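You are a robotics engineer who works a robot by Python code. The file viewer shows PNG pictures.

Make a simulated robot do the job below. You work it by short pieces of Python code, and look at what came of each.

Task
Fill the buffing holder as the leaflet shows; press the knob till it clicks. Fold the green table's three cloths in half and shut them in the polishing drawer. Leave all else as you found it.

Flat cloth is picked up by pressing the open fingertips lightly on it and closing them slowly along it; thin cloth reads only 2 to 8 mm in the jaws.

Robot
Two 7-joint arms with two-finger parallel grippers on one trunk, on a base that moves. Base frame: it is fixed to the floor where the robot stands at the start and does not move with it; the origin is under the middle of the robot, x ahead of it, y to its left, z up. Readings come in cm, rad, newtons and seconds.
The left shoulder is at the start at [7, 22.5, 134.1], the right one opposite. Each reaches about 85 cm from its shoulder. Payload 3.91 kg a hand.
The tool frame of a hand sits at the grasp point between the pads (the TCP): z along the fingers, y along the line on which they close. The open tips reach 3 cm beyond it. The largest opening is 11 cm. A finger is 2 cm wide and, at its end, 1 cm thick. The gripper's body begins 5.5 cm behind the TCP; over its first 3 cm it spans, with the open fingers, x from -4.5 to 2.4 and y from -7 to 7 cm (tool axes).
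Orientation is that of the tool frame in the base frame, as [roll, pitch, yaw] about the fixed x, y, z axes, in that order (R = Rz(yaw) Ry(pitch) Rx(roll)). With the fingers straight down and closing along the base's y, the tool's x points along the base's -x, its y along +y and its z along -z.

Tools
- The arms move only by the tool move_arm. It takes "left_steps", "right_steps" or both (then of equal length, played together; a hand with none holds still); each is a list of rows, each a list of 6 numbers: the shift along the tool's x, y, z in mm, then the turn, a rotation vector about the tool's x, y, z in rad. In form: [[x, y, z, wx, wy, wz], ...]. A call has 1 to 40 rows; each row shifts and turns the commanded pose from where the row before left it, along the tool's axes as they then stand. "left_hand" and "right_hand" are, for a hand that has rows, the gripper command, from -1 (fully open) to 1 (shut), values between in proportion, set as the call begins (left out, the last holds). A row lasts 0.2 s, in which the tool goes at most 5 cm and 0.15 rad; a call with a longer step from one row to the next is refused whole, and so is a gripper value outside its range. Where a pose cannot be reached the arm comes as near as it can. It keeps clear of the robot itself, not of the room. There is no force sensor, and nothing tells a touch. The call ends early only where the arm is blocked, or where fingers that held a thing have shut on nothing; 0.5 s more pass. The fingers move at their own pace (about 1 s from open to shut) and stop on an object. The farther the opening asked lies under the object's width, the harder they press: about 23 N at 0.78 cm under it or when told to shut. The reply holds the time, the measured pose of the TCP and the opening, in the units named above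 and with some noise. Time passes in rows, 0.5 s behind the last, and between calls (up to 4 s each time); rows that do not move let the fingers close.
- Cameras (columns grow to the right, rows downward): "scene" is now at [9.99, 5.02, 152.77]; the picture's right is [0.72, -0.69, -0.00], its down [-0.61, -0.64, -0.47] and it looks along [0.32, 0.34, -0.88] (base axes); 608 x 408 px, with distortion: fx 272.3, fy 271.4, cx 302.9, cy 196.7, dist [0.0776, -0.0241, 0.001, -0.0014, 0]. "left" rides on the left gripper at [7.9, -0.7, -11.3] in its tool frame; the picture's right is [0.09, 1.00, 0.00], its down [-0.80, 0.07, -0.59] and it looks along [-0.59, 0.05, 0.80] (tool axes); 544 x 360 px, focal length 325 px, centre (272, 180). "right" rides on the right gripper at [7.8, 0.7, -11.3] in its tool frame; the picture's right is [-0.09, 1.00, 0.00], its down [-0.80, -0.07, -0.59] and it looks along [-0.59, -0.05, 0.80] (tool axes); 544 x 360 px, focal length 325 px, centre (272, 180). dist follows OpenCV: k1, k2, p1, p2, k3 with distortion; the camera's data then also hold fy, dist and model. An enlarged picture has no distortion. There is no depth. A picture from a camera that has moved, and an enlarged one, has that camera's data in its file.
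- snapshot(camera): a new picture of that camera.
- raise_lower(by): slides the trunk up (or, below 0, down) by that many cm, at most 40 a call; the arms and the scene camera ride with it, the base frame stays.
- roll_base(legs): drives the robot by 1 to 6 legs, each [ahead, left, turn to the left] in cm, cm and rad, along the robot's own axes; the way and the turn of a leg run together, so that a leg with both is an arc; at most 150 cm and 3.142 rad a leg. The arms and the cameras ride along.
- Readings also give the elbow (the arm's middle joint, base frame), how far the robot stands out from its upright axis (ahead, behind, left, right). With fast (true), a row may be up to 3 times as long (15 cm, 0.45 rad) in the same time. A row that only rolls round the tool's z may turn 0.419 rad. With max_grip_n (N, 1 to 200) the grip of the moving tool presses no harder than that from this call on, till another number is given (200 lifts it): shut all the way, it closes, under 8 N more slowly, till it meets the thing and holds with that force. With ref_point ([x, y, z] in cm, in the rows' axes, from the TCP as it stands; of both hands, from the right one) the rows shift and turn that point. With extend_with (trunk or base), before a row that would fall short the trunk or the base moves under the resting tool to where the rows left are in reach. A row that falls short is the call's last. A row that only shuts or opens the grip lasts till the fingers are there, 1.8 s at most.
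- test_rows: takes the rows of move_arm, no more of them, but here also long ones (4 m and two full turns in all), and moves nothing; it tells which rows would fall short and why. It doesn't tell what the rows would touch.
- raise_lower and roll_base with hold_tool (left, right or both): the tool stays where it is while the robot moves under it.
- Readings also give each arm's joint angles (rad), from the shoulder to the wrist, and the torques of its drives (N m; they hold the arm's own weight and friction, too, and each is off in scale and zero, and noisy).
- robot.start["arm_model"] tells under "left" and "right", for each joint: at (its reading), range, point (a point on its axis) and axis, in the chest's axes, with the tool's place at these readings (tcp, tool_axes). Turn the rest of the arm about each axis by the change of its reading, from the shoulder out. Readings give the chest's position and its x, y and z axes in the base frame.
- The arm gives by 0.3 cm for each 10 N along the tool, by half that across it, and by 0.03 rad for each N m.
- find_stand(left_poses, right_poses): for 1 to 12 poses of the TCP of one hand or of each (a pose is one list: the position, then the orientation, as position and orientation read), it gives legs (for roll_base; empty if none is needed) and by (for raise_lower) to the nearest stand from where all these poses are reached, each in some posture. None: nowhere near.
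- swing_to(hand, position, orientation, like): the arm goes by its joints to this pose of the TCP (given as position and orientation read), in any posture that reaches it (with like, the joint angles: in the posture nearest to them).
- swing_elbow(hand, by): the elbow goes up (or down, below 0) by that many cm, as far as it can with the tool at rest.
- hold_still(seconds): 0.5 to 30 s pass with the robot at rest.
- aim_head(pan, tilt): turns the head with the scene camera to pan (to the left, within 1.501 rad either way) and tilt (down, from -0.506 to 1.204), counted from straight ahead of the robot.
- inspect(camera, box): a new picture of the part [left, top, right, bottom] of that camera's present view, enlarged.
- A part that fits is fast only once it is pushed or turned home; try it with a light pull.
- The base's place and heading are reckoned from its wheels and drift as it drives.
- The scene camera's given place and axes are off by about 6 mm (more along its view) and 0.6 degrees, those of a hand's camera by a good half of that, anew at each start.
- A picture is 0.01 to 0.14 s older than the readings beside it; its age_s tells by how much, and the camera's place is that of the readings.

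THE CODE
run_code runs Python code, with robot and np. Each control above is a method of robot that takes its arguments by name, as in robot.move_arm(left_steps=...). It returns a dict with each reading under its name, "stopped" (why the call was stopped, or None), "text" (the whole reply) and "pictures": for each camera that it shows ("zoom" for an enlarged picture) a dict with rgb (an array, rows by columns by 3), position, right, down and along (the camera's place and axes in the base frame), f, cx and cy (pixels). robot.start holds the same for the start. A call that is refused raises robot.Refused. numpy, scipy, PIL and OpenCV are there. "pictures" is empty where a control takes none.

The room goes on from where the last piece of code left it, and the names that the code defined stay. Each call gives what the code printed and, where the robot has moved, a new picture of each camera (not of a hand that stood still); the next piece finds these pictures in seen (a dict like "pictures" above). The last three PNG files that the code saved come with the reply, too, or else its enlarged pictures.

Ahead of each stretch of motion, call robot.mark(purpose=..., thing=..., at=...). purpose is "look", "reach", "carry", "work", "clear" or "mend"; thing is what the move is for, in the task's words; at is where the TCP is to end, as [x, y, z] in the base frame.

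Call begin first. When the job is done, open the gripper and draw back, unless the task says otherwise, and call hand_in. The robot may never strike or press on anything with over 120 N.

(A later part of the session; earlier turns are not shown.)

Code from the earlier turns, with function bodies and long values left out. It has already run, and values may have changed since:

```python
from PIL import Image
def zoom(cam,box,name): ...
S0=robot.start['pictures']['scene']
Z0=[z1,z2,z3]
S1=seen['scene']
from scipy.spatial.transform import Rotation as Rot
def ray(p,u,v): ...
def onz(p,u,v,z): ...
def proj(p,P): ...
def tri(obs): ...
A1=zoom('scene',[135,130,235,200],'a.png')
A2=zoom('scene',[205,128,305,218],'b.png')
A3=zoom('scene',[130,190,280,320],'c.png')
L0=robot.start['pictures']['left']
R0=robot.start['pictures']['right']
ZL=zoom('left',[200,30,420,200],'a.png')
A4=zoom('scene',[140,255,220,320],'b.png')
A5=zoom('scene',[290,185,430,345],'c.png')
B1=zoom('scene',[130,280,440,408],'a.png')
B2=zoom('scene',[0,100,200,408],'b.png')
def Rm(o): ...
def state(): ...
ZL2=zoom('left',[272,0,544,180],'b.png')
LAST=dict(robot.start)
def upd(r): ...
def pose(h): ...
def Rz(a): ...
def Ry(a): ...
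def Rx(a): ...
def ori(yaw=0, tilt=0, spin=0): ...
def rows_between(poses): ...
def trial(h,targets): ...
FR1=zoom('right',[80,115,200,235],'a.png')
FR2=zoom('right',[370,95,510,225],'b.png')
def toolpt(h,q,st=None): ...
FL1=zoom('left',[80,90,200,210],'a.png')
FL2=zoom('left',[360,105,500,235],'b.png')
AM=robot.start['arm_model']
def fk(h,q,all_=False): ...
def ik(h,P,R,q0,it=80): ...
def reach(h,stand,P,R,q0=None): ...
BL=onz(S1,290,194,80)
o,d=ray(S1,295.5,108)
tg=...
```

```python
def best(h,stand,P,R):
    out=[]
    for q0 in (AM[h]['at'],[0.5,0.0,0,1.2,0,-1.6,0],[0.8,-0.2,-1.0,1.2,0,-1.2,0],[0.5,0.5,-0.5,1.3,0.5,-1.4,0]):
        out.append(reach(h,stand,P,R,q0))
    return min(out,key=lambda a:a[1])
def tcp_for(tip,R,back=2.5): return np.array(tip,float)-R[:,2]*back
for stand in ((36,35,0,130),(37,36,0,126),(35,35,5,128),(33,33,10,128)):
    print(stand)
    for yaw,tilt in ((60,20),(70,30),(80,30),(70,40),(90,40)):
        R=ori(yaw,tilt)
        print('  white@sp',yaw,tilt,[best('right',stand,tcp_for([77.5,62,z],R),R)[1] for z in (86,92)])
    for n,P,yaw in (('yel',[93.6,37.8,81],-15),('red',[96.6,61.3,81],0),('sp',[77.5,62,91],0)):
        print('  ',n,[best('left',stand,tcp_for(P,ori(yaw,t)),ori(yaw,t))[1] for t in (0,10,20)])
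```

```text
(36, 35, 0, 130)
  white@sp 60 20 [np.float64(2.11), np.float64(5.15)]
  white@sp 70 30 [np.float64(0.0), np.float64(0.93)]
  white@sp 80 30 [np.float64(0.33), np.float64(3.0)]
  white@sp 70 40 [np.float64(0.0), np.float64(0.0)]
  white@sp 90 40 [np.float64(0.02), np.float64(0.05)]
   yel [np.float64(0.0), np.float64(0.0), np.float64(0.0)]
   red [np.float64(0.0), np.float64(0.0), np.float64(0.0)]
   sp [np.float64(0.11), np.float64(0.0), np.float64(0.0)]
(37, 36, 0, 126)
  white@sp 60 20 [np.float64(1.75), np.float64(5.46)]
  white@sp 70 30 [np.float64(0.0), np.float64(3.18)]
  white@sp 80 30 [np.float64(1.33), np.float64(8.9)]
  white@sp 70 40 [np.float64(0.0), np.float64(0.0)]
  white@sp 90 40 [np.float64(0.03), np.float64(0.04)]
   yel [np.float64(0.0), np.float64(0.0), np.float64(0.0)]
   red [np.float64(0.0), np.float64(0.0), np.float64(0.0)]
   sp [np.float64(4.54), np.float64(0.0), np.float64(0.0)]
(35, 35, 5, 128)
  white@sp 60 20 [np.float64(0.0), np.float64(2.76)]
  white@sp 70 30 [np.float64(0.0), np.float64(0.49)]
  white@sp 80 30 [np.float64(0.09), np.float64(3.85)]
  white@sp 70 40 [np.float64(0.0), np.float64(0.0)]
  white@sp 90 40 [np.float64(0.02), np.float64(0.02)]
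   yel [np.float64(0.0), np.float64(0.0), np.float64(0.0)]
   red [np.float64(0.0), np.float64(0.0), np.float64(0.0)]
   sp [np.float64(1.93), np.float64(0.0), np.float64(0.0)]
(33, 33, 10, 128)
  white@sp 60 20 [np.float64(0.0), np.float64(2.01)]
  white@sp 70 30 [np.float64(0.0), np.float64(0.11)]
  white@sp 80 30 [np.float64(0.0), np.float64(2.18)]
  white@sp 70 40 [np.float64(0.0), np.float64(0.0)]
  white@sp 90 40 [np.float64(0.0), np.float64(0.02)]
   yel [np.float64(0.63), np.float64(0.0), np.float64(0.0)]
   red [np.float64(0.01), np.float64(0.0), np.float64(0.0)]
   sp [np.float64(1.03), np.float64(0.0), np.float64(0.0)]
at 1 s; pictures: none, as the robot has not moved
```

```python
from scipy.spatial.transform import Slerp
def dense(ps,blend):
    # ps: list of (p,R); returns dense samples with rounded corners
    P=[np.array(p,float) for p,_ in ps]; Rs=Rot.from_matrix([R for _,R in ps]); n=len(ps)
    sl=Slerp(np.arange(n),Rs)
    L=[max(np.linalg.norm(P[i+1]-P[i]),1e-6) for i in range(n-1)]
    def lin(s):
        i=min(int(s),n-2); return P[i]+(P[i+1]-P[i])*(s-i)
    ss=np.linspace(0,n-1,200*(n-1)+1); out=np.array([lin(s) for s in ss])
    for i in range(1,n-1):
        b=blend[i-1] if hasattr(blend,'__len__') else blend
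        if b<=0: continue
        a=min(b/L[i-1],0.5); c=min(b/L[i],0.5)
        A=lin(i-a); C=lin(i+c)
        for k,s in enumerate(ss):
            if i-a<=s<=i+c:
                t=0.5*(s-(i-a))/a if s<=i else 0.5+0.5*(s-i)/c
                out[k]=(1-t)**2*A+2*t*(1-t)*P[i]+t*t*C
    return out,sl(ss)
def timing(P,Rs,v,w,vend):
    dp=np.linalg.norm(np.diff(P,axis=0),axis=1); dr=(Rs[:-1].inv()*Rs[1:]).magnitude()
    rem=np.cumsum(dp[::-1])[::-1]; done=np.cumsum(dp)
    vv=np.minimum(v,np.minimum(np.sqrt(vend**2+2*1.0*rem),np.sqrt(1.0**2+2*1.8*done)))
    return np.r_[0,np.cumsum(np.maximum(dp/vv,dr/w)+1e-9)]
def plan(paths,v=4.2,w=0.13,blend=4,vend=0.6,nmin=1):
    D={h:dense([pose(h)]+list(ps),blend) for h,ps in paths.items()}
    T={h:timing(*D[h],v,w,vend) for h in D}
    N=max(nmin,int(np.ceil(max(t[-1] for t in T.values()))))
    rows={};pss={}
    for h in D:
        P,Rs=D[h]; t=T[h]; tt=np.linspace(0,t[-1],N+1)
        idx=np.interp(tt,t,np.arange(len(t)))
        pp=np.array([np.interp(idx,np.arange(len(t)),P[:,k]) for k in range(3)]).T
        rr=Slerp(np.arange(len(t)),Rs)(np.clip(idx,0,len(t)-1)).as_matrix()
        pss[h]=list(zip(pp,rr)); rows[h]=rows_between(pss[h])
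    return rows,pss
def grip(wd): return float(np.clip(1-2*wd/11.,-1,1))
def show(r,hs=('left','right')):
    for h in hs: print(h,r[h+'_position'],np.round(r[h+'_orientation'],3).tolist(),'w',r[h+'_gripper_width'],'q',r[h+'_joint angles'],'el',r[h+'_elbow'])
    print('t',r['clock'],'stopped',r['stopped'],'chest',r['chest position'])
PIC=[]
STAND=0
def keep(r,tag):
    for c,p in r['pictures'].items():
        p['cam']=c; p['stand']=STAND; p['tag']=tag; p['tool']={h:pose(h) for h in('left','right')}; p['w']={h:LAST[h+'_gripper_width'] for h in('left','right')}; PIC.append(p)
def go(left=None,right=None,lw=None,rw=None,test=False,extra={},**kw):
    paths={h:p for h,p in (('left',left),('right',right)) if p is not None}
    rows,pss=plan(paths,**kw)
    args={h+'_steps':rows[h] for h in rows}
    t=robot.test_rows(**args)['text']
    if test or 'every row is in reach' not in t:
        print('rows',len(next(iter(rows.values()))),t); 
        if not test: raise RuntimeError('not in reach')
        return pss
    if lw is not None: args['left_hand']=grip(lw)
    if rw is not None: args['right_hand']=grip(rw)
    r=upd(robot.move_arm(**args,**extra)); show(r,list(paths))
    for h in paths:
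        p,R=pose(h); print(' err',h,p-paths[h][-1][0],np.round(Rot.from_matrix(R@paths[h][-1][1].T).as_rotvec(),4).tolist())
    return r
LAST.update({'left_position':[36.51,41.02,89.36],'right_position':[30.24,5.7,86.5],'right_orientation':[-3.141,-0.003,3.14]})
go(left=[([36.5,38,95],ori(0,5)),([35,22,99],ori(0,12))],right=[([30,2,92],ori(0,3)),([28,-30,98],ori(0,12))],test=True);
```

```text
rows 12 left hand would fall short: row 5, 6, 7, 8, 9, 10, 11, 12 (row 5: the arm would meet the robot's body; short by 0.9 cm and 0.0 rad; another posture of the arm reaches the last pose; with extend_with the robot looks for a place from which the rows are in reach)
at 1 s; pictures: scene
```

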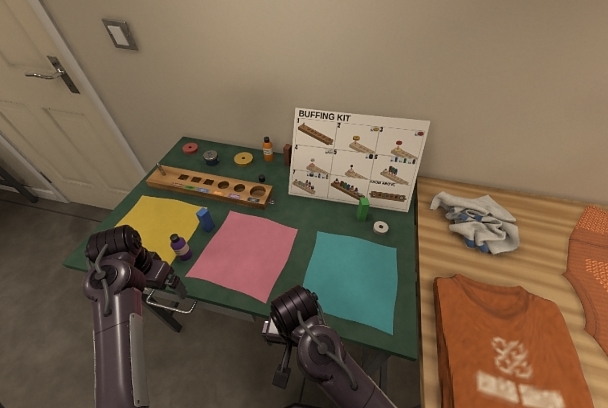

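```python
for lp in ([([37,40,94],ori(0,4)),([42,25,98],ori(0,12))],[([38,40,94],ori(0,4)),([40,28,97],ori(0,10))]):
    go(left=lp,test=True)
go(right=[([30,2,92],ori(0,3)),([28,-30,97],ori(0,12))],test=True);
```

```text
rows 8 left hand would fall short: row 4, 5, 6, 7, 8 (row 4: the arm would meet the robot's body; short by 2.3 cm and 0.017 rad; another posture of the arm reaches the last pose; with extend_with the robot looks for a place from which the rows are in reach)
rows 7 left hand would fall short: row 4, 5, 6, 7 (row 4: the arm would meet the robot's body; short by 2.2 cm and 0.017 rad; another posture of the arm reaches the last pose; with extend_with the robot looks for a place from which the rows are in reach)
rows 12 every row is in reach
at 1 s; pictures: scene
```

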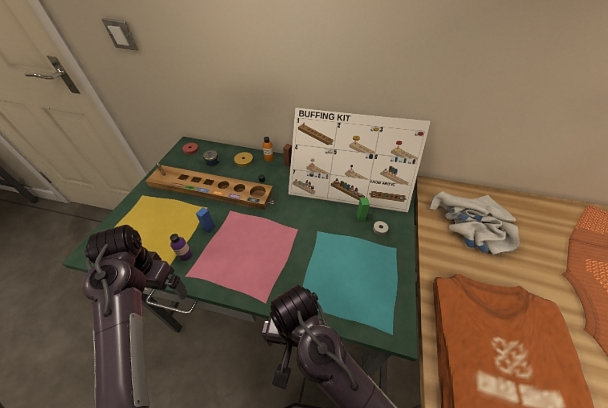

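```python
for lp in ([([36.5,41,97],ori(0,8))],[([38,41,96],ori(0,8)),([48,38,98],ori(0,12))],[([38,41,96],ori(0,8)),([48,36,98],ori(0,12)),([48,22,98],ori(0,12))],[([36.5,30,89.4],ori(0,0))],[([36.5,20,89.4],ori(0,0))],[([46,41,95],ori(0,0)),([50,5,92],ori(0,0))]):
    go(left=lp,test=True)
go(left=[([37,40,94],ori(0,4)),([42,25,98],ori(0,12))],right=[([30,2,92],ori(0,3)),([28,-30,97],ori(0,12))],test=True);
for P in ([40,34,95],[42,25,98]):
    print(reach('left',(-0.16,0.17,0,134.09),P,ori(0,8)))
```

```text
rows 4 every row is in reach
rows 7 every row is in reach
rows 10 left hand would fall short: row 6, 7, 8, 9, 10 (row 6: the arm would meet the robot's body; short by 1.8 cm and 0.0 rad; another posture of the arm reaches the last pose; with extend_with the robot looks for a place from which the rows are in reach)
rows 5 left hand would fall short: row 5 (row 5: the arm would meet the robot's body; short by 1.1 cm and 0.0 rad; another posture of the arm reaches the last pose; with extend_with the robot looks for a place from which the rows are in reach)
rows 8 left hand would fall short: row 4, 5, 6, 7, 8 (row 4: the arm would meet the robot's body; short by 2.5 cm and 0.0 rad; another posture of the arm reaches the last pose; with extend_with the robot looks for a place from which the rows are in reach)
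rows 14 left hand would fall short: row 4, 5, 6, 7, 8, 9, 10, 11, 12, 13, 14 (row 4: the arm would meet the robot's body; short by 1.1 cm and 0.0 rad; another posture of the arm reaches the last pose; with extend_with the robot looks for a place from which the rows are in reach)
rows 12 left hand would fall short: row 6, 7, 8, 9, 10, 11, 12 (row 6: the arm would meet the robot's body; short by 2.3 cm and 0.017 rad; another posture of the arm reaches the last pose; with extend_with the robot looks for a place from which the rows are in reach)
(array([-0.11, -0.12,  0.4 ,  2.04, -0.03, -1.77, -0.38]), np.float64(0.0), array([  5.61,  19.86, 104.24]))
(array([-0.11, -0.03,  0.09,  2.1 , -0.02, -1.85, -0.08]), np.float64(0.02), array([  5.75,  21.87, 104.12]))
at 1 s; pictures: scene
```

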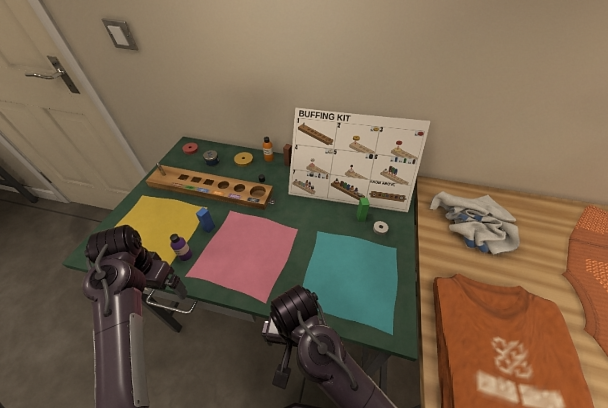

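```python
def eul(R): return Rot.from_matrix(R).as_euler('xyz').tolist()
def fs(h,P,R):
    r=robot.find_stand(**{h+'_poses':[[*map(float,P),*eul(R)]]}); return r['text'][:150]
off=np.array([36.2,34.7,0])
for yaw,tilt in ((50,25),(60,30),(70,35),(70,40),(80,45)):
    R=ori(yaw,tilt)
    for z in (86,92): print('white@sp',yaw,tilt,z,fs('right',tcp_for([77.5,62,z],R)-off,R))
for n,h,P,yaw,t in (('yel','left',[93.6,37.8,81],-15,10),('red','left',[96.6,61.3,81],0,10),('knob','left',[83.8,27.8,81],-20,0),('knob','left',[83.8,27.8,81],-20,15),('brown','left',[93.6,19.8,86],-90,30),('brown','right',[93.6,19.8,86],-90,30),('gs','right',[76,48,86],84,0),('brass','right',[96.4,28,86],10,15),('white','right',[67.5,-16.3,81],-30,35)):
    R=ori(yaw,t); print(n,h,fs(h,tcp_for(P,R)-off,R))
```

```text
white@sp 50 25 86 legs: [[7.5, 7.5, 0.0]]
by: 0.0
white@sp 50 25 92 legs: [[0.0, 7.5, 0.0]]
by: 0.0
white@sp 60 30 86 legs: [[0.0, 7.5, 0.0]]
by: 0.0
white@sp 60 30 92 legs: [[7.5, 0.0, 0.0]]
by: 0.0
white@sp 70 35 86 legs: []
by: -10.0
white@sp 70 35 92 legs: []
by: -10.0
white@sp 70 40 86 legs: []
by: -10.0
white@sp 70 40 92 legs: []
by: -10.0
white@sp 80 45 86 legs: []
by: -10.0
white@sp 80 45 92 legs: []
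by: -10.0
yel left legs: [[7.5, 0.0, 0.0]]
by: -10.0
red left legs: [[7.5, 0.0, 0.0]]
by: 0.0
knob left legs: []
by: -30.0
knob left legs: []
by: -30.0
brown left legs: [[7.5, 0.0, 0.0]]
by: -20.0
brown right legs: [[7.5, 7.5, 0.0]]
by: 0.0
gs right legs: [[0.0, 7.5, 0.0]]
by: 0.0
brass right legs: []
by: -10.0
white right legs: []
by: 0.0
at 1 s; pictures: scene
```

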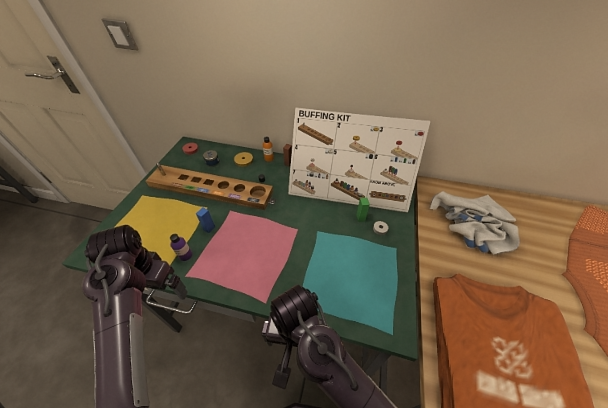

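```python
import time
def feas(h,stand,P,R):
    x,y,th,zc=stand; Rb=Rz(np.radians(th))
    bx,by,bth=LAST['robot x, y, heading']; Rc=Rz(bth)
    Pl=Rb.T@(np.array(P,float)-[x,y,zc]); Pw=Rc@Pl+[bx,by,LAST['chest position'][2]]
    t=trial(h,[(Pw,Rc@Rb.T@R)])
    if 'every row is in reach' in t: return 'Y'
    if 'another posture of the arm reaches' in t: return 'p'
    return '-'
t0=time.time()
cases=[('w60/25','right',[77.5,62,86],60,25),('w60/25h','right',[77.5,62,92],60,25),('w65/35','right',[77.5,62,86],65,35),('w65/35h','right',[77.5,62,92],65,35),
('yel','left',[93.6,37.8,81],-15,15),('red','left',[96.6,61.3,81],0,15),('kn0','left',[83.8,27.8,81],-20,0),('kn20','left',[83.8,27.8,81],-45,20),('gs0','right',[76,48,86],84,0),('gs20','right',[76,48,86],84,20),('bs20','right',[76.5,52,86],84,20),('brL','left',[93.6,19.8,86],-90,30),('brR','right',[93.6,19.8,86],-90,15),('sp','left',[77.5,62,91],0,15)]
for stand in ((36,35,0,128),(38,35,0,124),(38,33,5,126),(36,31,10,126),(38,36,-4,126)):
    print(stand,' '.join(n+':'+feas(h,stand,tcp_for(P,ori(y,t)),ori(y,t)) for n,h,P,y,t in cases))
print(time.time()-t0)
```

```text
(36, 35, 0, 128) w60/25:p w60/25h:p w65/35:Y w65/35h:p yel:p red:Y kn0:p kn20:p gs0:p gs20:p bs20:p brL:p brR:Y sp:p
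(38, 35, 0, 124) w60/25:p w60/25h:p w65/35:Y w65/35h:p yel:p red:Y kn0:p kn20:p gs0:- gs20:p bs20:p brL:p brR:Y sp:p
(38, 33, 5, 126) w60/25:p w60/25h:p w65/35:Y w65/35h:p yel:p red:Y kn0:p kn20:p gs0:- gs20:p bs20:p brL:p brR:Y sp:p
(36, 31, 10, 126) w60/25:p w60/25h:p w65/35:Y w65/35h:p yel:p red:Y kn0:p kn20:p gs0:p gs20:p bs20:p brL:- brR:Y sp:p
(38, 36, -4, 126) w60/25:- w60/25h:p w65/35:Y w65/35h:p yel:p red:Y kn0:p kn20:p gs0:p gs20:p bs20:p brL:p brR:Y sp:p
6.426512002944946
at 1 s; pictures: scene
```

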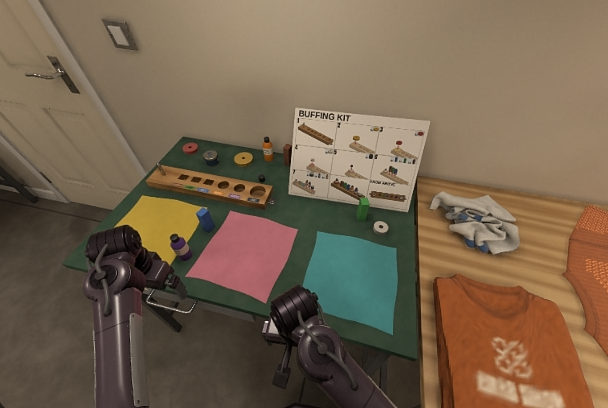

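```python
def swivel(h,q):
    p,Rt,pts,axs=fk(h,q,True); S=pts[1];E=pts[3];W=pts[5]
    n=(W-S)/np.linalg.norm(W-S); e=E-S; e=e-n*(e@n); dn=np.array([0,0,-1.]); dn=dn-n*(dn@n); dn/=np.linalg.norm(dn)
    a=np.degrees(np.arctan2(np.cross(dn,e)@n,dn@e)); return a if h=='left' else -a
def iks(h,P,R,sw,q0,it=120):
    rng=np.array(AM[h]['range']); q=np.array(q0,float)
    for k in range(it):
        p,Rt,pts,axs=fk(h,q,True); s0=swivel(h,q)
        e=np.r_[P-p,30*Rot.from_matrix(R@Rt.T).as_rotvec(),0.3*(sw-s0)]
        if np.linalg.norm(e)<0.02: break
        js=np.array([(swivel(h,q+1e-4*np.eye(7)[i])-s0)/1e-4 if i<4 else 0 for i in range(7)])*0.3
        J=np.vstack([np.cross(axs,p-pts).T,30*axs.T,js])
        dq=J.T@np.linalg.solve(J@J.T+2*np.eye(7),e); dq*=min(1,0.3/np.abs(dq).max())
        q=np.clip(q+dq,rng[:,0]+0.03,rng[:,1]-0.03)
    return q,np.linalg.norm(e)
def chest():
    return np.array(LAST['chest position'],float),np.array(LAST['chest axes'],float).T
def like(h,P,R,sw,q0=None):
    c,Rc=chest()
    return iks(h,Rc.T@(np.array(P,float)-c),Rc.T@R,sw,LAST[h+'_joint angles'] if q0 is None else q0)
def jpath(h,q1,n=6):
    c,Rc=chest(); q0=np.array(LAST[h+'_joint angles'])
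    for s in np.linspace(0,1,n):
        p,R,pts,_=fk(h,q0+(q1-q0)*s,True); print('  ',Rc@p+c,'z',(Rc@R)[:,2],'elbow',Rc@pts[3]+c)
print(swivel('left',AM['left']['at']),swivel('right',AM['right']['at']))
for h,P,R,sw in (('left',[40,20,100],ori(-10,15),35),('right',[28,-34,100],ori(-10,20),25)):
    q,e=like(h,P,R,sw); print(h,q,e); jpath(h,q)
```

```text
-0.781374746266992 1.4770688627655253
left [ 0.08  0.55 -0.64  2.18  1.35 -1.93 -0.72] 0.013716751049955404
   [36.27 40.88 89.5 ] z [ 0.  0. -1.] elbow [  6.15  21.56 104.07]
   [41.63 38.15 94.72] z [ 0.1   0.06 -0.99] elbow [  7.36  24.83 104.14]
   [44.66 33.75 98.64] z [ 0.19  0.07 -0.98] elbow [  8.46  28.03 104.59]
   [ 45.28  28.63 100.82] z [ 0.25  0.06 -0.97] elbow [  9.4   31.16 105.42]
   [ 43.65  23.77 101.17] z [ 0.27  0.01 -0.96] elbow [ 10.17  34.21 106.6 ]
   [ 40.    19.99 100.01] z [ 0.25 -0.04 -0.97] elbow [ 10.72  37.17 108.13]
right [-0.36  0.21  1.04  2.48 -1.44 -0.71  1.79] 29.509628911451312
   [30.02  5.55 86.58] z [-0.  0. -1.] elbow [  7.69 -22.56 104.05]
   [40.72 -2.01 90.56] z [ 0.24  0.13 -0.96] elbow [  6.19 -24.03 104.09]
   [ 47.22 -13.6   95.85] z [ 0.5   0.13 -0.86] elbow [  4.44 -25.66 104.32]
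   [ 48.07 -25.84 102.06] z [ 0.69  0.04 -0.72] elbow [  2.44 -27.33 104.79]
   [ 43.93 -35.68 108.  ] z [ 0.78 -0.07 -0.62] elbow [  0.22 -28.91 105.53]
   [ 36.55 -41.99 112.3 ] z [ 0.78 -0.18 -0.6 ] elbow [ -2.14 -30.3  106.55]
at 1 s; pictures: none, as the robot has not moved
```

```python
def swing(h,P,R,sw,q0=None,dry=False):
    q,e=like(h,P,R,sw,q0); print(h,q,round(e,2)); jpath(h,q)
    if dry: return
    r=upd(robot.swing_to(hand=h,position=[*map(float,P)],orientation=eul(R),like=q.tolist())); show(r,[h]); return r
swing('left',[40,22,99],ori(-10,15),16,dry=True)
swing('right',[28,-34,98],ori(-10,20),5,dry=True)
go(right=[([30,2,92],ori(0,3)),([27,-33,97],ori(-10,20))],test=True);
```

```text
left [-0.16  0.27 -0.28  2.21  0.86 -1.79 -0.65] 0.0
   [36.27 40.88 89.5 ] z [ 0.  0. -1.] elbow [  6.15  21.56 104.07]
   [39.27 38.6  92.66] z [ 0.07  0.05 -1.  ] elbow [  5.86  23.28 104.08]
   [41.27 35.23 95.24] z [ 0.13  0.06 -0.99] elbow [  5.54  24.98 104.18]
   [42.11 31.11 97.16] z [ 0.19  0.05 -0.98] elbow [  5.17  26.65 104.39]
   [41.7  26.58 98.39] z [ 0.24  0.01 -0.97] elbow [  4.76  28.31 104.7 ]
   [40. 22. 99.] z [ 0.25 -0.04 -0.97] elbow [  4.32  29.95 105.11]
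right [-0.16 -0.15  1.35  2.48 -1.44 -0.84  1.44] 35.91
   [30.02  5.55 86.58] z [-0.  0. -1.] elbow [  7.69 -22.56 104.05]
   [43.47 -1.88 93.23] z [ 0.27  0.16 -0.95] elbow [  7.4  -22.02 104.05]
   [ 50.62 -15.5   99.78] z [ 0.55  0.13 -0.82] elbow [  6.74 -21.68 104.05]
   [ 49.61 -30.56 105.23] z [ 0.73 -0.03 -0.68] elbow [  5.67 -21.35 104.09]
   [ 41.79 -42.43 108.97] z [ 0.77 -0.24 -0.59] elbow [  4.22 -20.84 104.22]
   [ 30.28 -48.74 110.7 ] z [ 0.7  -0.43 -0.58] elbow [  2.54 -20.01 104.48]
rows 13 right hand would fall short: row 11 (row 11: the arm would meet the robot's body; short by 2.8 cm and 0.035 rad; another posture of the arm reaches the last pose; with extend_with the robot looks for a place from which the rows are in reach)
at 1 s; pictures: scene
```

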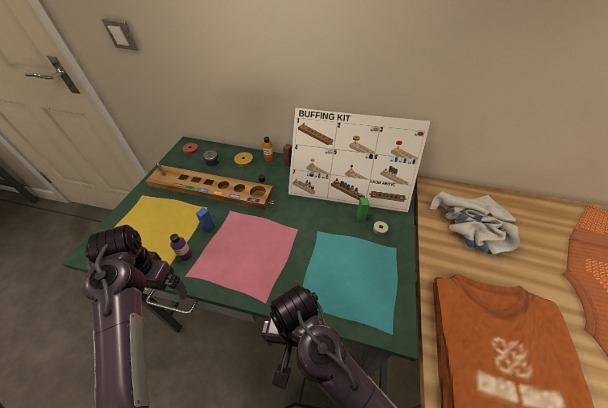

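```python
stand=(36,35,0,134)
print(stand,' '.join(n+':'+feas(h,stand,tcp_for(P,ori(y,t)),ori(y,t)) for n,h,P,y,t in cases))
go(right=[([31,2,92],ori(0,3)),([34,-22,96],ori(-20,12)),([27,-44,96],ori(-45,25))],test=True);
swing('right',[27,-44,97],ori(-45,25),5,dry=True)
```

```text
(36, 35, 0, 134) w60/25:- w60/25h:p w65/35:Y w65/35h:Y yel:p red:Y kn0:p kn20:p gs0:p gs20:Y bs20:Y brL:p brR:Y sp:Y
rows 15 right hand would fall short: row 13, 14, 15 (row 13: the arm would meet the robot's body; short by 2.1 cm and 0.052 rad; another posture of the arm reaches the last pose; with extend_with the robot looks for a place from which the rows are in reach)
right [-0.25 -0.18  1.07  2.28 -1.44 -1.33  1.34] 3.6
   [30.02  5.55 86.58] z [-0.  0. -1.] elbow [  7.69 -22.56 104.05]
   [39.62 -0.78 90.72] z [ 0.14  0.11 -0.98] elbow [  6.83 -21.73 104.05]
   [ 45.   -11.66  93.71] z [ 0.29  0.11 -0.95] elbow [  5.71 -21.07 104.1 ]
   [ 44.65 -24.49  95.48] z [ 0.39  0.   -0.92] elbow [  4.27 -20.45 104.24]
   [ 38.45 -36.42  96.49] z [ 0.41 -0.16 -0.9 ] elbow [  2.55 -19.75 104.5 ]
   [ 27.49 -45.07  97.43] z [ 0.31 -0.32 -0.89] elbow [  0.61 -18.85 104.96]
at 1 s; pictures: scene
```

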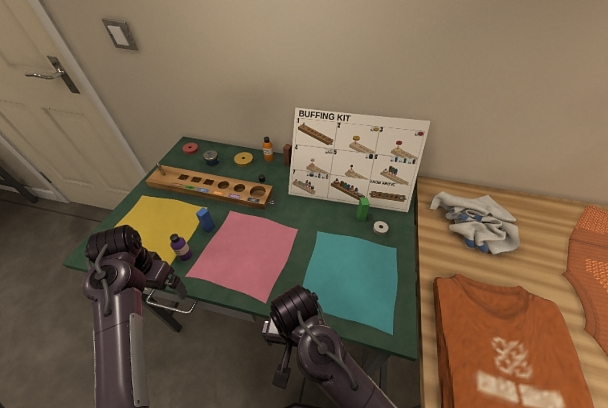

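```python
def iks(h,P,R,q5,q0,it=150):
    rng=np.array(AM[h]['range']); q=np.array(q0,float); q[4]=q5; idx=[0,1,2,3,5,6]
    for k in range(it):
        p,Rt,pts,axs=fk(h,q,True)
        e=np.r_[P-p,30*Rot.from_matrix(R@Rt.T).as_rotvec()]
        if np.linalg.norm(e)<0.01: break
        J=np.vstack([np.cross(axs,p-pts).T,30*axs.T])[:,idx]
        dq=J.T@np.linalg.solve(J@J.T+1*np.eye(6),e); dq*=min(1,0.3/np.abs(dq).max())
        q[idx]+=dq; q=np.clip(q,rng[:,0]+0.02,rng[:,1]-0.02)
    return q,np.linalg.norm(e)
def scan5(h,P,R,stand=None):
    if stand is None: c,Rc=chest()
    else: Rc=Rz(np.radians(stand[2])); c=np.array([stand[0]+0.45,stand[1],stand[3]])
    for q5 in (-0.9,-0.6,-0.3,0,0.3,0.6,0.9):
        q,e=iks(h,Rc.T@(np.array(P,float)-c),Rc.T@R,q5,LAST[h+'_joint angles'])
        print('  ',q,round(e,2),'elbow(chest)',fk(h,q,True)[2][3])
print('L ready');scan5('left',[40,22,99],ori(-10,15))
print('R ready');scan5('right',[27,-44,97],ori(-45,25))
R=ori(-15,10);print('yel');scan5('left',tcp_for([93.6,37.8,81],R),R,stand)
R=ori(-45,20);print('knob');scan5('left',tcp_for([83.8,27.8,81],R),R,stand)
R=ori(65,35);print('w');scan5('right',tcp_for([77.5,62,87],R),R,stand)
```

```text
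L ready
   [-0.12 -0.38  0.38  2.2  -0.9  -1.79  0.2 ] 1.51 elbow(chest) [  5.27  11.9  -28.1 ]
   [-0.19 -0.3   0.25  2.22 -0.6  -1.76  0.07] 0.0 elbow(chest) [  3.18  14.06 -28.63]
   [-0.23 -0.18  0.14  2.24 -0.3  -1.74 -0.08] 0.0 elbow(chest) [  1.84  17.19 -29.16]
   [-0.25 -0.07  0.03  2.24  0.   -1.73 -0.23] 0.0 elbow(chest) [  1.29  20.37 -29.44]
   [-0.24  0.05 -0.07  2.24  0.3  -1.74 -0.38] 0.0 elbow(chest) [  1.53  23.59 -29.53]
   [-0.21  0.16 -0.18  2.22  0.6  -1.76 -0.52] 0.0 elbow(chest) [  2.56  26.88 -29.37]
   [-0.15  0.29 -0.3   2.2   0.9  -1.79 -0.66] 0.0 elbow(chest) [  4.37  30.28 -28.84]
R ready
   [-1.13  0.95  1.02  2.43 -0.9  -0.73  2.35] 19.64 elbow(chest) [ -7.28 -48.12  -7.78]
   [-0.29 -0.38  0.97  2.35 -0.6  -1.38  0.37] 2.44 elbow(chest) [ -0.26 -12.99 -27.59]
   [-0.33 -0.38  0.87  2.36 -0.3  -1.38  0.14] 2.95 elbow(chest) [ -1.22 -12.88 -27.29]
   [-0.35 -0.38  0.78  2.37  0.   -1.38 -0.09] 2.62 elbow(chest) [ -1.75 -12.76 -27.09]
   [-0.36 -0.38  0.7   2.36  0.3  -1.38 -0.33] 1.63 elbow(chest) [ -1.77 -12.65 -27.04]
   [-0.34 -0.38  0.63  2.35  0.6  -1.38 -0.57] 0.06 elbow(chest) [ -1.26 -12.55 -27.16]
   [-0.31 -0.34  0.57  2.34  0.9  -1.38 -0.81] 0.0 elbow(chest) [ -0.44 -13.71 -27.79]
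yel
   [ 0.71  0.05 -0.75  0.84 -0.9  -1.    1.23] 0.0 elbow(chest) [ 27.48  22.62 -21.67]
   [ 0.55 -0.02 -0.5   0.94 -0.6  -1.21  0.79] 0.0 elbow(chest) [ 23.83  20.78 -24.61]
   [ 0.46 -0.08 -0.41  1.   -0.3  -1.28  0.45] 0.0 elbow(chest) [ 21.77  19.06 -25.75]
   [ 0.42 -0.15 -0.36  1.02  0.   -1.29  0.13] 0.0 elbow(chest) [ 20.6   17.25 -26.11]
   [ 0.41 -0.22 -0.32  1.    0.3  -1.28 -0.18] 0.01 elbow(chest) [ 20.13  15.13 -25.86]
   [ 0.43 -0.32 -0.22  0.94  0.6  -1.21 -0.52] 0.0 elbow(chest) [ 20.35  12.41 -24.83]
   [ 0.5  -0.38  0.03  0.86  0.9  -1.03 -0.95] 7.33 elbow(chest) [ 21.84  11.25 -23.44]
knob
   [ 0.65  0.2  -1.14  1.24 -0.9  -0.82  1.2 ] 3.05 elbow(chest) [ 25.53  26.66 -22.98]
   [ 0.33  0.05 -0.74  1.3  -0.6  -1.08  0.55] 0.01 elbow(chest) [ 17.78  22.64 -27.89]
   [ 0.18 -0.06 -0.59  1.34 -0.3  -1.16  0.11] 0.0 elbow(chest) [ 13.79  19.5  -29.02]
   [ 0.1  -0.16 -0.52  1.35  0.   -1.18 -0.27] 0.0 elbow(chest) [ 11.42  16.48 -29.05]
   [ 0.05 -0.29 -0.44  1.34  0.3  -1.16 -0.65] 0.01 elbow(chest) [  9.96  13.01 -28.33]
   [ 0.02 -0.38 -0.31  1.31  0.6  -1.09 -1.09] 5.49 elbow(chest) [  9.29  10.64 -27.52]
   [ 0.03 -0.38 -0.1   1.34  0.9  -0.95 -1.6 ] 18.33 elbow(chest) [  9.65  11.02 -27.64]
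w
   [ 0.75 -0.03 -1.28  1.15 -0.9  -0.75  1.13] 12.71 elbow(chest) [ 27.53 -19.74 -21.48]
   [ 0.76 -0.12 -1.42  1.16 -0.6  -0.65  1.02] 0.01 elbow(chest) [ 27.27 -17.12 -21.21]
   [ 0.27 -0.25 -0.89  1.2  -0.3  -0.94  0.09] 0.0 elbow(chest) [ 15.65 -13.65 -27.25]
   [ 0.08 -0.38 -0.71  1.22  0.   -0.99 -0.44] 1.55 elbow(chest) [ 10.49 -10.25 -27.11]
   [-0.07 -0.38 -0.56  1.26  0.3  -0.99 -0.95] 13.82 elbow(chest) [  6.5  -10.47 -27.47]
   [-0.18 -0.38 -0.44  1.35  0.6  -0.97 -1.47] 25.93 elbow(chest) [  3.56 -10.68 -27.38]
   [-0.21 -0.38 -0.35  1.45  0.9  -0.94 -1.93] 36.23 elbow(chest) [  2.82 -10.83 -27.36]
at 1 s; pictures: none, as the robot has not moved
```

```python
for yaw in (-50,-20,0,20,50):
    R=ori(yaw,33);print('white',yaw,feas('right',stand,tcp_for([67.5,-16.3,81],R),R),feas('right',stand,tcp_for([67.5,-16.3,91],R),R));scan5('right',tcp_for([67.5,-16.3,81],R),R,stand)
print('R ready');scan5('right',[38,-36,97],ori(0,15))
print('L ready');scan5('left',[44,20,98],ori(-8,12))
go(right=[([32,2,92],ori(0,3)),([38,-20,96],ori(0,10)),([36,-38,97],ori(0,15))],test=True);
```

```text
white -50 Y Y
   [-0.77  0.72  0.39  1.84 -0.9  -1.02  1.94] 13.45 elbow(chest) [ -7.36 -42.94 -17.17]
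   [-0.79  0.79  0.31  1.83 -0.6  -0.9   1.79] 6.59 elbow(chest) [ -6.46 -44.49 -15.95]
   [-0.8   0.8   0.23  1.83 -0.3  -0.84  1.61] 2.12 elbow(chest) [ -6.8  -44.39 -15.79]
   [-0.32 -0.24  0.76  1.84  0.   -0.87  0.1 ] 0.01 elbow(chest) [ -1.12 -16.84 -28.43]
   [ 1.05 -0.38  2.09  1.84  0.3  -0.8  -1.62] 6.5 elbow(chest) [ 30.97 -13.2  -15.02]
   [ 0.67 -0.38  1.58  1.85  0.6  -0.87 -1.38] 8.42 elbow(chest) [ 24.39 -13.32 -22.44]
   [-0.39 -0.18  0.39  1.85  0.9  -1.09 -0.54] 14.91 elbow(chest) [ -2.86 -17.98 -28.11]
white -20 Y Y
   [ 0.04 -0.32  1.41  1.72 -0.9  -1.02 -0.23] 3.4 elbow(chest) [  8.24 -15.2  -29.08]
   [-0.65  0.28  0.64  1.75 -0.6  -0.56  0.63] 0.0 elbow(chest) [ -9.34 -32.   -23.64]
   [-0.92  0.76  0.35  1.78 -0.3  -0.4   1.1 ] 0.0 elbow(chest) [ -9.11 -43.7  -14.53]
   [-1.11  1.2   0.15  1.78  0.   -0.36  1.49] 0.01 elbow(chest) [ -1.91 -50.72  -6.57]
   [ 0.89 -0.26  2.04  1.78  0.3  -1.2  -2.05] 0.0 elbow(chest) [ 29.12 -16.54 -19.07]
   [ 1.06 -0.12  2.16  1.75  0.6  -1.14 -2.51] 0.0 elbow(chest) [ 32.29 -20.77 -15.68]
   [ 1.18  0.03  2.25  1.72  0.9  -1.07 -2.93] 9.63 elbow(chest) [ 33.96 -25.02 -12.47]
white 0 Y Y
   [-0.59  0.35  0.74  1.62 -0.9  -0.41  0.41] 0.0 elbow(chest) [ -7.51 -34.15 -23.86]
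   [-0.84  0.67  0.49  1.66 -0.6  -0.2   0.73] 0.0 elbow(chest) [ -9.05 -42.09 -16.68]
   [-1.03  0.98  0.32  1.69 -0.3  -0.09  1.01] 0.0 elbow(chest) [ -6.15 -47.91 -10.08]
   [-1.13  0.87  0.89  2.06  0.    0.09  1.15] 45.24 elbow(chest) [ -9.12 -46.63  -8.9 ]
   [ 0.68 -0.22  1.84  1.69  0.3  -1.44 -2.13] 0.0 elbow(chest) [ 24.9  -17.87 -23.44]
   [ 0.71 -0.18  1.82  1.66  0.6  -1.42 -2.41] 0.0 elbow(chest) [ 25.76 -19.05 -22.97]
   [ 0.75 -0.12  1.83  1.62  0.9  -1.39 -2.73] 0.0 elbow(chest) [ 26.95 -21.02 -22.17]
white 20 Y Y
   [-0.7   0.7   0.55  1.48 -0.9  -0.07  0.38] 0.0 elbow(chest) [ -6.37 -42.75 -18.15]
   [-0.89  0.95  0.38  1.53 -0.6   0.1   0.63] 0.0 elbow(chest) [ -5.29 -47.41 -12.15]
   [-1.06  1.18  0.26  1.56 -0.3   0.19  0.87] 0.0 elbow(chest) [ -1.99 -50.54  -7.18]
   [ 0.54 -0.14  1.74  1.57  0.   -1.62 -2.04] 0.01 elbow(chest) [ 21.81 -20.45 -25.9 ]
   [ 0.52 -0.13  1.67  1.56  0.3  -1.62 -2.27] 0.0 elbow(chest) [ 21.62 -20.68 -26.03]
   [ 0.51 -0.11  1.61  1.53  0.6  -1.62 -2.51] 0.0 elbow(chest) [ 21.42 -21.45 -26.18]
   [ 0.5  -0.06  1.55  1.48  0.9  -1.63 -2.76] 0.0 elbow(chest) [ 21.29 -22.73 -26.29]
white 50 Y p
   [-0.58  1.12  0.13  1.24 -0.9   0.37  0.15] 0.0 elbow(chest) [  1.33 -49.78 -11.82]
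   [-0.66  1.3  -0.07  1.31 -0.6   0.5   0.38] 0.0 elbow(chest) [  3.24 -51.49  -7.83]
   [ 0.44  0.03  1.63  1.34 -0.3  -1.81 -2.1 ] 0.0 elbow(chest) [ 19.49 -25.6  -27.05]
   [ 0.41  0.02  1.53  1.36  0.   -1.81 -2.32] 0.0 elbow(chest) [ 18.8  -25.34 -27.39]
   [ 0.38  0.03  1.44  1.34  0.3  -1.81 -2.54] 0.0 elbow(chest) [ 18.1  -25.66 -27.66]
   [ 0.35  0.07  1.35  1.31  0.6  -1.83 -2.76] 0.01 elbow(chest) [ 17.44 -26.54 -27.81]
   [ 0.33  0.12  1.25  1.24  0.9  -1.85 -2.98] 0.17 elbow(chest) [ 16.86 -27.99 -27.79]
R ready
   [ 0.14 -0.38  0.93  2.13 -0.9  -1.77 -0.11] 3.18 elbow(chest) [ 11.84 -12.95 -27.98]
   [ 0.02 -0.38  0.79  2.15 -0.6  -1.73 -0.26] 0.32 elbow(chest) [  8.76 -12.77 -28.31]
   [-0.07 -0.32  0.66  2.16 -0.3  -1.71 -0.42] 0.0 elbow(chest) [  6.42 -14.23 -28.85]
   [-0.13 -0.25  0.54  2.17  0.   -1.71 -0.59] 0.0 elbow(chest) [  4.69 -16.25 -29.3 ]
   [-0.17 -0.16  0.43  2.16  0.3  -1.71 -0.75] 0.0 elbow(chest) [  3.56 -18.68 -29.63]
   [-0.19 -0.06  0.32  2.15  0.6  -1.73 -0.91] 0.0 elbow(chest) [  3.02 -21.54 -29.81]
   [-0.19  0.06  0.22  2.12  0.9  -1.76 -1.07] 0.0 elbow(chest) [  3.   -24.9  -29.75]
L ready
   [ 0.   -0.31  0.29  2.02 -0.9  -1.84  0.39] 0.01 elbow(chest) [  8.77  13.62 -28.64]
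   [-0.05 -0.21  0.17  2.05 -0.6  -1.8   0.24] 0.0 elbow(chest) [  7.21  16.46 -29.42]
   [-0.08 -0.11  0.06  2.06 -0.3  -1.78  0.07] 0.0 elbow(chest) [  6.31  19.17 -29.83]
   [-0.09 -0.02 -0.05  2.07  0.   -1.77 -0.09] 0.0 elbow(chest) [  6.09  21.83 -29.99]
   [-0.07  0.08 -0.16  2.06  0.3  -1.78 -0.26] 0.0 elbow(chest) [  6.56  24.46 -29.93]
   [-0.03  0.17 -0.27  2.05  0.6  -1.8  -0.42] 0.0 elbow(chest) [  7.72  27.08 -29.61]
   [ 0.03  0.27 -0.39  2.02  0.9  -1.84 -0.58] 0.0 elbow(chest) [  9.54  29.77 -28.93]
rows 14 right hand would fall short: row 8, 9, 10, 11, 12, 13, 14 (row 8: the arm would meet the robot's body; short by 2.9 cm and 0.017 rad; another posture of the arm reaches the last pose; with extend_with the robot looks for a place from which the rows are in reach)
at 1 s; pictures: scene
```

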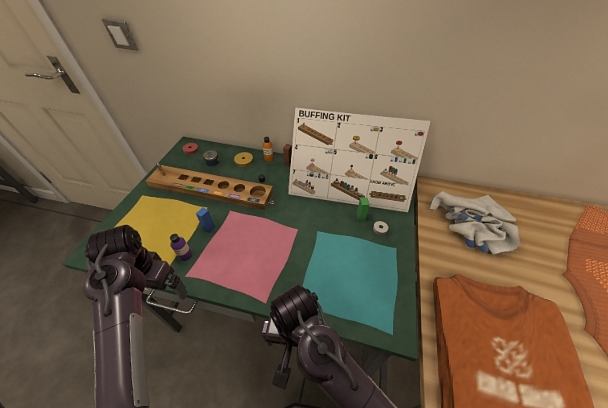

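```python
go(right=[([33,2,92],ori(0,0)),([42,-18,95],ori(-5,5)),([36,-42,96],ori(-25,10))],test=True);
swing('right',[35,-44,96],ori(-30,12),0.3,dry=True)
swing('left',[42,24,98],ori(-5,12),0.1,dry=True)
```

```text
rows 15 right hand would fall short: row 8, 9, 10, 11, 12, 13, 14, 15 (row 8: the arm would meet the robot's body; short by 3.0 cm and 0.035 rad; another posture of the arm reaches the last pose; with extend_with the robot looks for a place from which the rows are in reach)
right [-0.15 -0.06  0.58  2.08  0.3  -1.72 -0.35] 0.0
   [30.02  5.55 86.58] z [-0.  0. -1.] elbow [  7.69 -22.56 104.05]
   [37.62 -1.31 89.18] z [ 0.04  0.06 -1.  ] elbow [  7.29 -22.26 104.04]
   [ 42.46 -10.87  91.23] z [ 0.09  0.08 -0.99] elbow [  6.74 -22.08 104.05]
   [ 43.79 -22.04  92.86] z [ 0.15  0.06 -0.99] elbow [  6.01 -21.96 104.06]
   [ 41.25 -33.52  94.33] z [ 0.18 -0.01 -0.98] elbow [  5.1  -21.84 104.11]
   [ 35. -44.  96.] z [ 0.18 -0.1  -0.98] elbow [  4.02 -21.68 104.2 ]
left [-0.16 -0.01  0.04  2.13  0.1  -1.77 -0.22] 0.0
   [36.27 40.88 89.5 ] z [ 0.  0. -1.] elbow [  6.15  21.56 104.07]
   [38.3  38.11 91.3 ] z [ 0.04  0.02 -1.  ] elbow [  5.82  21.71 104.08]
   [39.93 34.97 93.04] z [ 0.08  0.03 -1.  ] elbow [  5.48  21.84 104.09]
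   [41.11 31.52 94.73] z [ 0.13  0.02 -0.99] elbow [  5.11  21.97 104.11]
   [41.81 27.83 96.38] z [ 0.17  0.01 -0.99] elbow [  4.73  22.1  104.13]
   [42. 24. 98.] z [ 0.21 -0.02 -0.98] elbow [  4.32  22.21 104.17]
at 1 s; pictures: scene
```

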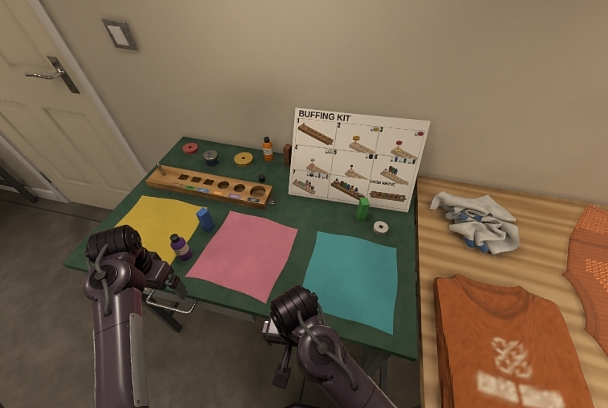

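```python
for p,c,t in ((S0,'scene','S0'),(S1,'scene','S1'),(L0,'left','L0'),(R0,'right','R0')): p['cam']=c;p['stand']=0
robot.mark(purpose='reach',thing='white buffing wheel',at=[35,-44,96])
r=swing('right',[35,-44,96],ori(-30,12),0.3); keep(r,'ready')
robot.mark(purpose='reach',thing='yellow buffing wheel',at=[42,24,98])
r=swing('left',[42,24,98],ori(-5,12),0.15); keep(r,'ready')
print(r['stands out'],r['pictures'].keys())
```

```text
right [-0.15 -0.06  0.58  2.08  0.3  -1.72 -0.35] 0.0
   [30.02  5.55 86.58] z [-0.  0. -1.] elbow [  7.69 -22.56 104.05]
   [37.62 -1.31 89.18] z [ 0.04  0.06 -1.  ] elbow [  7.29 -22.26 104.04]
   [ 42.46 -10.87  91.23] z [ 0.09  0.08 -0.99] elbow [  6.74 -22.08 104.05]
   [ 43.79 -22.04  92.86] z [ 0.15  0.06 -0.99] elbow [  6.01 -21.96 104.06]
   [ 41.25 -33.52  94.33] z [ 0.18 -0.01 -0.98] elbow [  5.1  -21.84 104.11]
   [ 35. -44.  96.] z [ 0.18 -0.1  -0.98] elbow [  4.02 -21.68 104.2 ]
Traceback (most recent call last):
  File "code27", line 4, in <module>
    r=swing('right',[35,-44,96],ori(-30,12),0.3); keep(r,'ready')
  File "code22", line 5, in swing
    r=upd(robot.swing_to(hand=h,position=[*map(float,P)],orientation=eul(R),like=q.tolist())); show(r,[h]); return r
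          ~~~~~~~~~~~~~~^^^^^^^^^^^^^^^^^^^^^^^^^^^^^^^^^^^^^^^^^^^^^^^^^^^^^^^^^^^^^^^^^^^^
Refused: it found no way there; nothing moved
at 1 s; pictures: scene
```

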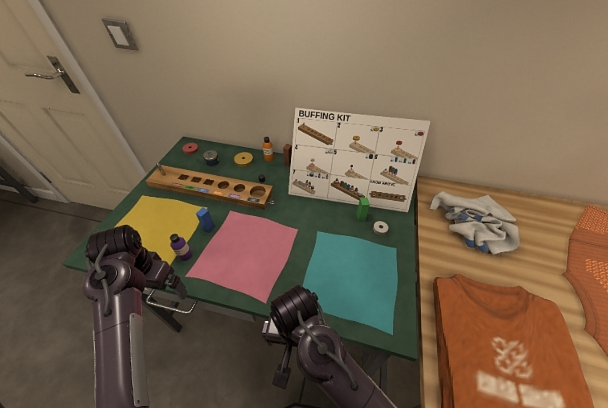

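```python
def short(t): 
    import re
    m=re.search(r'short by ([\d.]+) cm and ([\d.]+)',t); return 'ok' if 'every row' in t else (m.group(0) if m else t)+(' body' if "robot's body" in t else ' lim')
for tilt in (0,10,20,30):
    for z in (84,90,96):
        R=ori(0,tilt); P=np.array([42+19*np.sin(np.radians(tilt)),22.5,z])
        t=trial('left',[([42+19*np.sin(np.radians(tilt)),41,z],R),(P,R)])
        q,e=like('left',P,R,0.0)
        print(tilt,z,q,short(t))
```

```text
0 84 [-0.1 -0.   0.   1.7  0.  -1.6 -0. ] ok
0 90 [-0.09 -0.    0.    1.85  0.   -1.76 -0.  ] short by 10.4 cm and 0.0 body
0 96 [-0.04 -0.    0.    1.98  0.   -1.94 -0.  ] short by 18.5 cm and 0.0 body
10 84 [-0.1  -0.    0.    1.69  0.   -1.41 -0.  ] ok
10 90 [-0.09 -0.    0.    1.85  0.   -1.58 -0.  ] ok
10 96 [-0.05 -0.    0.    1.97  0.   -1.75 -0.  ] short by 10.4 cm and 0.0 body
20 84 [-0.1  -0.    0.    1.66  0.   -1.22 -0.  ] ok
20 90 [-0.09 -0.    0.    1.83  0.   -1.38 -0.  ] ok
20 96 [-0.06 -0.    0.    1.96  0.   -1.55 -0.  ] ok
30 84 [-0.1  -0.    0.    1.62  0.   -1.   -0.  ] ok
30 90 [-0.1  -0.   -0.    1.79  0.   -1.17 -0.  ] short by 3.6 cm and 0.122 body
30 96 [-0.07 -0.    0.    1.93  0.   -1.34 -0.  ] short by 3.7 cm and 0.122 body
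at 1 s; pictures: scene
```

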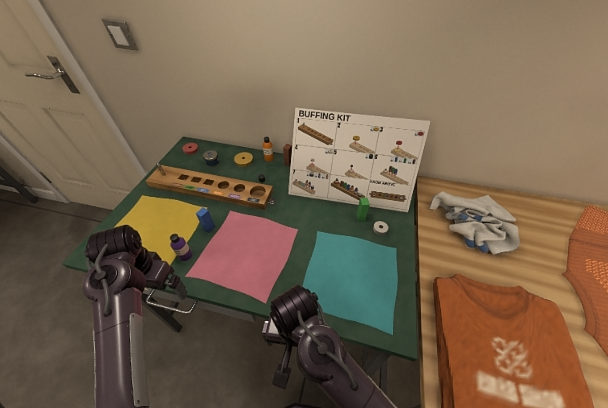

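```python
lp=[([37.5,38,93],ori(15,4,20)),([40,26,97],ori(6,10,42))]
rp=[([36,0,91],ori(15,10,15)),([44,-22,95],ori(-5,25)),([36,-45,96],ori(-38,30))]
go(left=lp,right=rp,test=True)
print(like('left',*lp[-1],0.)); print(like('right',*rp[-1],0.,[0,0,0.6,2,0,-1.4,0]))
```

```text
rows 16 every row is in reach
(array([-0.21, -0.02,  0.1 ,  2.16,  0.  , -1.77, -0.73]), np.float64(3.367446331111165e-05))
(array([-0.28, -0.2 ,  0.63,  2.17,  0.  , -1.31,  0.01]), np.float64(0.0013284259922657486))
at 1 s; pictures: scene
```

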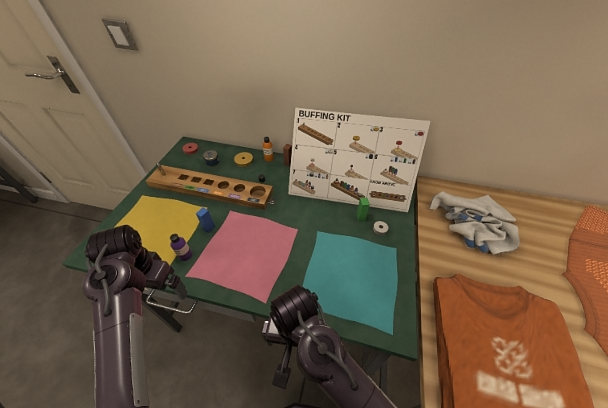

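```python
robot.mark(purpose='reach',thing='buffing wheels',at=[40,26,97])
r=go(left=lp,right=rp); keep(r,'ready'); print(r['stands out'],list(r['pictures']))
```

```text
left [39.91, 25.88, 97.08] [3.025, 0.131, 2.508] w 10.99 q [-0.211, -0.082, 0.161, 2.169, -0.164, -1.775, -0.648] el [2.7, 20.3, 104.4]
right [35.98, -45.16, 96.03] [3.133, 0.524, 2.477] w 10.99 q [-0.276, -0.195, 0.688, 2.173, -0.216, -1.306, 0.185] el [0.4, -17.9, 105.1]
t 5.8 stopped None chest [0.27, -0.03, 134.1]
 err left [-0.09 -0.12  0.08] [-0.0016, -0.0008, 0.0022]
 err right [-0.02 -0.16  0.03] [0.0056, -0.0049, 0.0029]
[45.0, 26.0, 32.0, 52.0] []
at 6 s; pictures: scene, right, left
```

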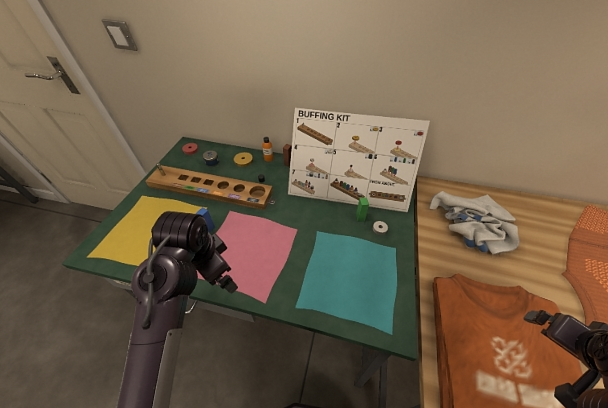

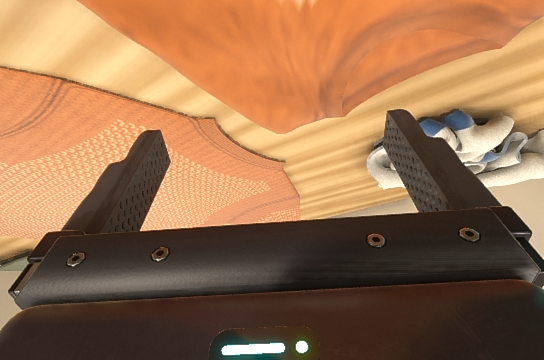

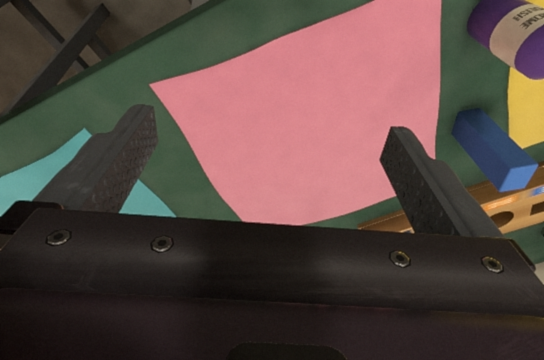

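```python
def meta(p,cam):
    p['cam']=cam; p['stand']=STAND; p['tool']={h:pose(h) for h in('left','right')}; p['w']={h:LAST[h+'_gripper_width'] for h in('left','right')}; return p
def zoom(cam,box,name=None,gain=1.0):
    z=meta(robot.inspect(camera=cam,box=box)['pictures']['zoom'],cam)
    if name: Image.fromarray(np.clip(z['rgb']*gain,0,255).astype(np.uint8)).save(name)
    return z
def snap(cam): return meta(robot.snapshot(camera=cam)['pictures'][cam],cam)
for p,c in ((A1,'scene'),(A2,'scene'),(A3,'scene'),(A4,'scene'),(A5,'scene'),(B1,'scene'),(B2,'scene'),(ZL,'left'),(ZL2,'left'),(FL1,'left'),(FL2,'left'),(FR1,'right'),(FR2,'right'),*[(z,'scene') for z in Z0]):
    p['cam']=c;p['stand']=0;p['tool']={h:(np.array(robot.start[h+'_position']),Rm(robot.start[h+'_orientation'])) for h in('left','right')}
L1=meta(seen['left'],'left'); R1=meta(seen['right'],'right'); S2=meta(seen['scene'],'scene')
C1=zoom('scene',[205,240,325,320],'a.png',1.3)
C2=zoom('left',[60,50,210,170],'b.png',1.3)
C3=zoom('left',[370,70,544,240],'c.png',1.3)
```

```text
at 6 s; pictures: a.png, b.png, c.png
```

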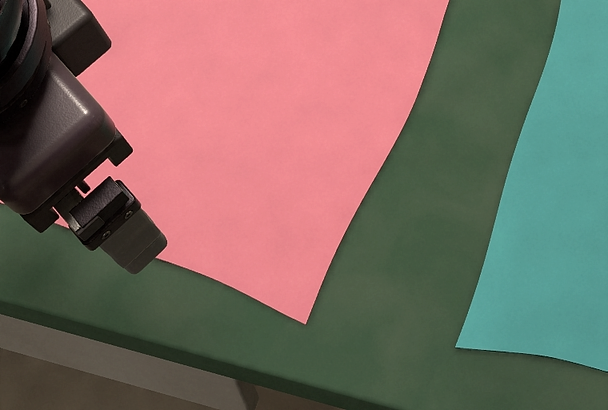

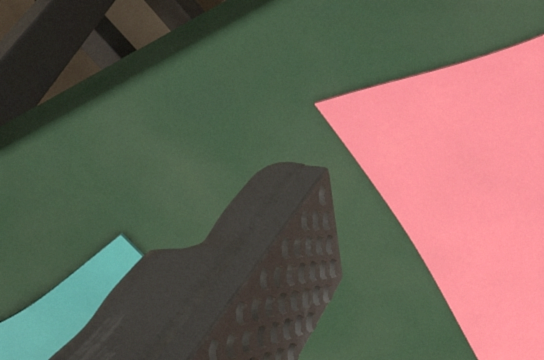

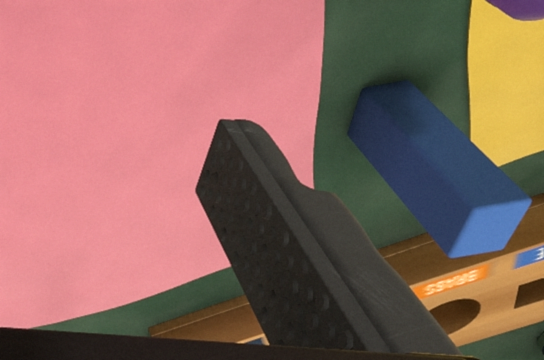

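```python
C4=zoom('right',[100,115,200,185],'a.png')
C5=zoom('right',[355,95,455,165],'b.png')
C6=zoom('scene',[55,185,185,285],'c.png',1.3)
```

```text
at 6 s; pictures: a.png, b.png, c.png
```

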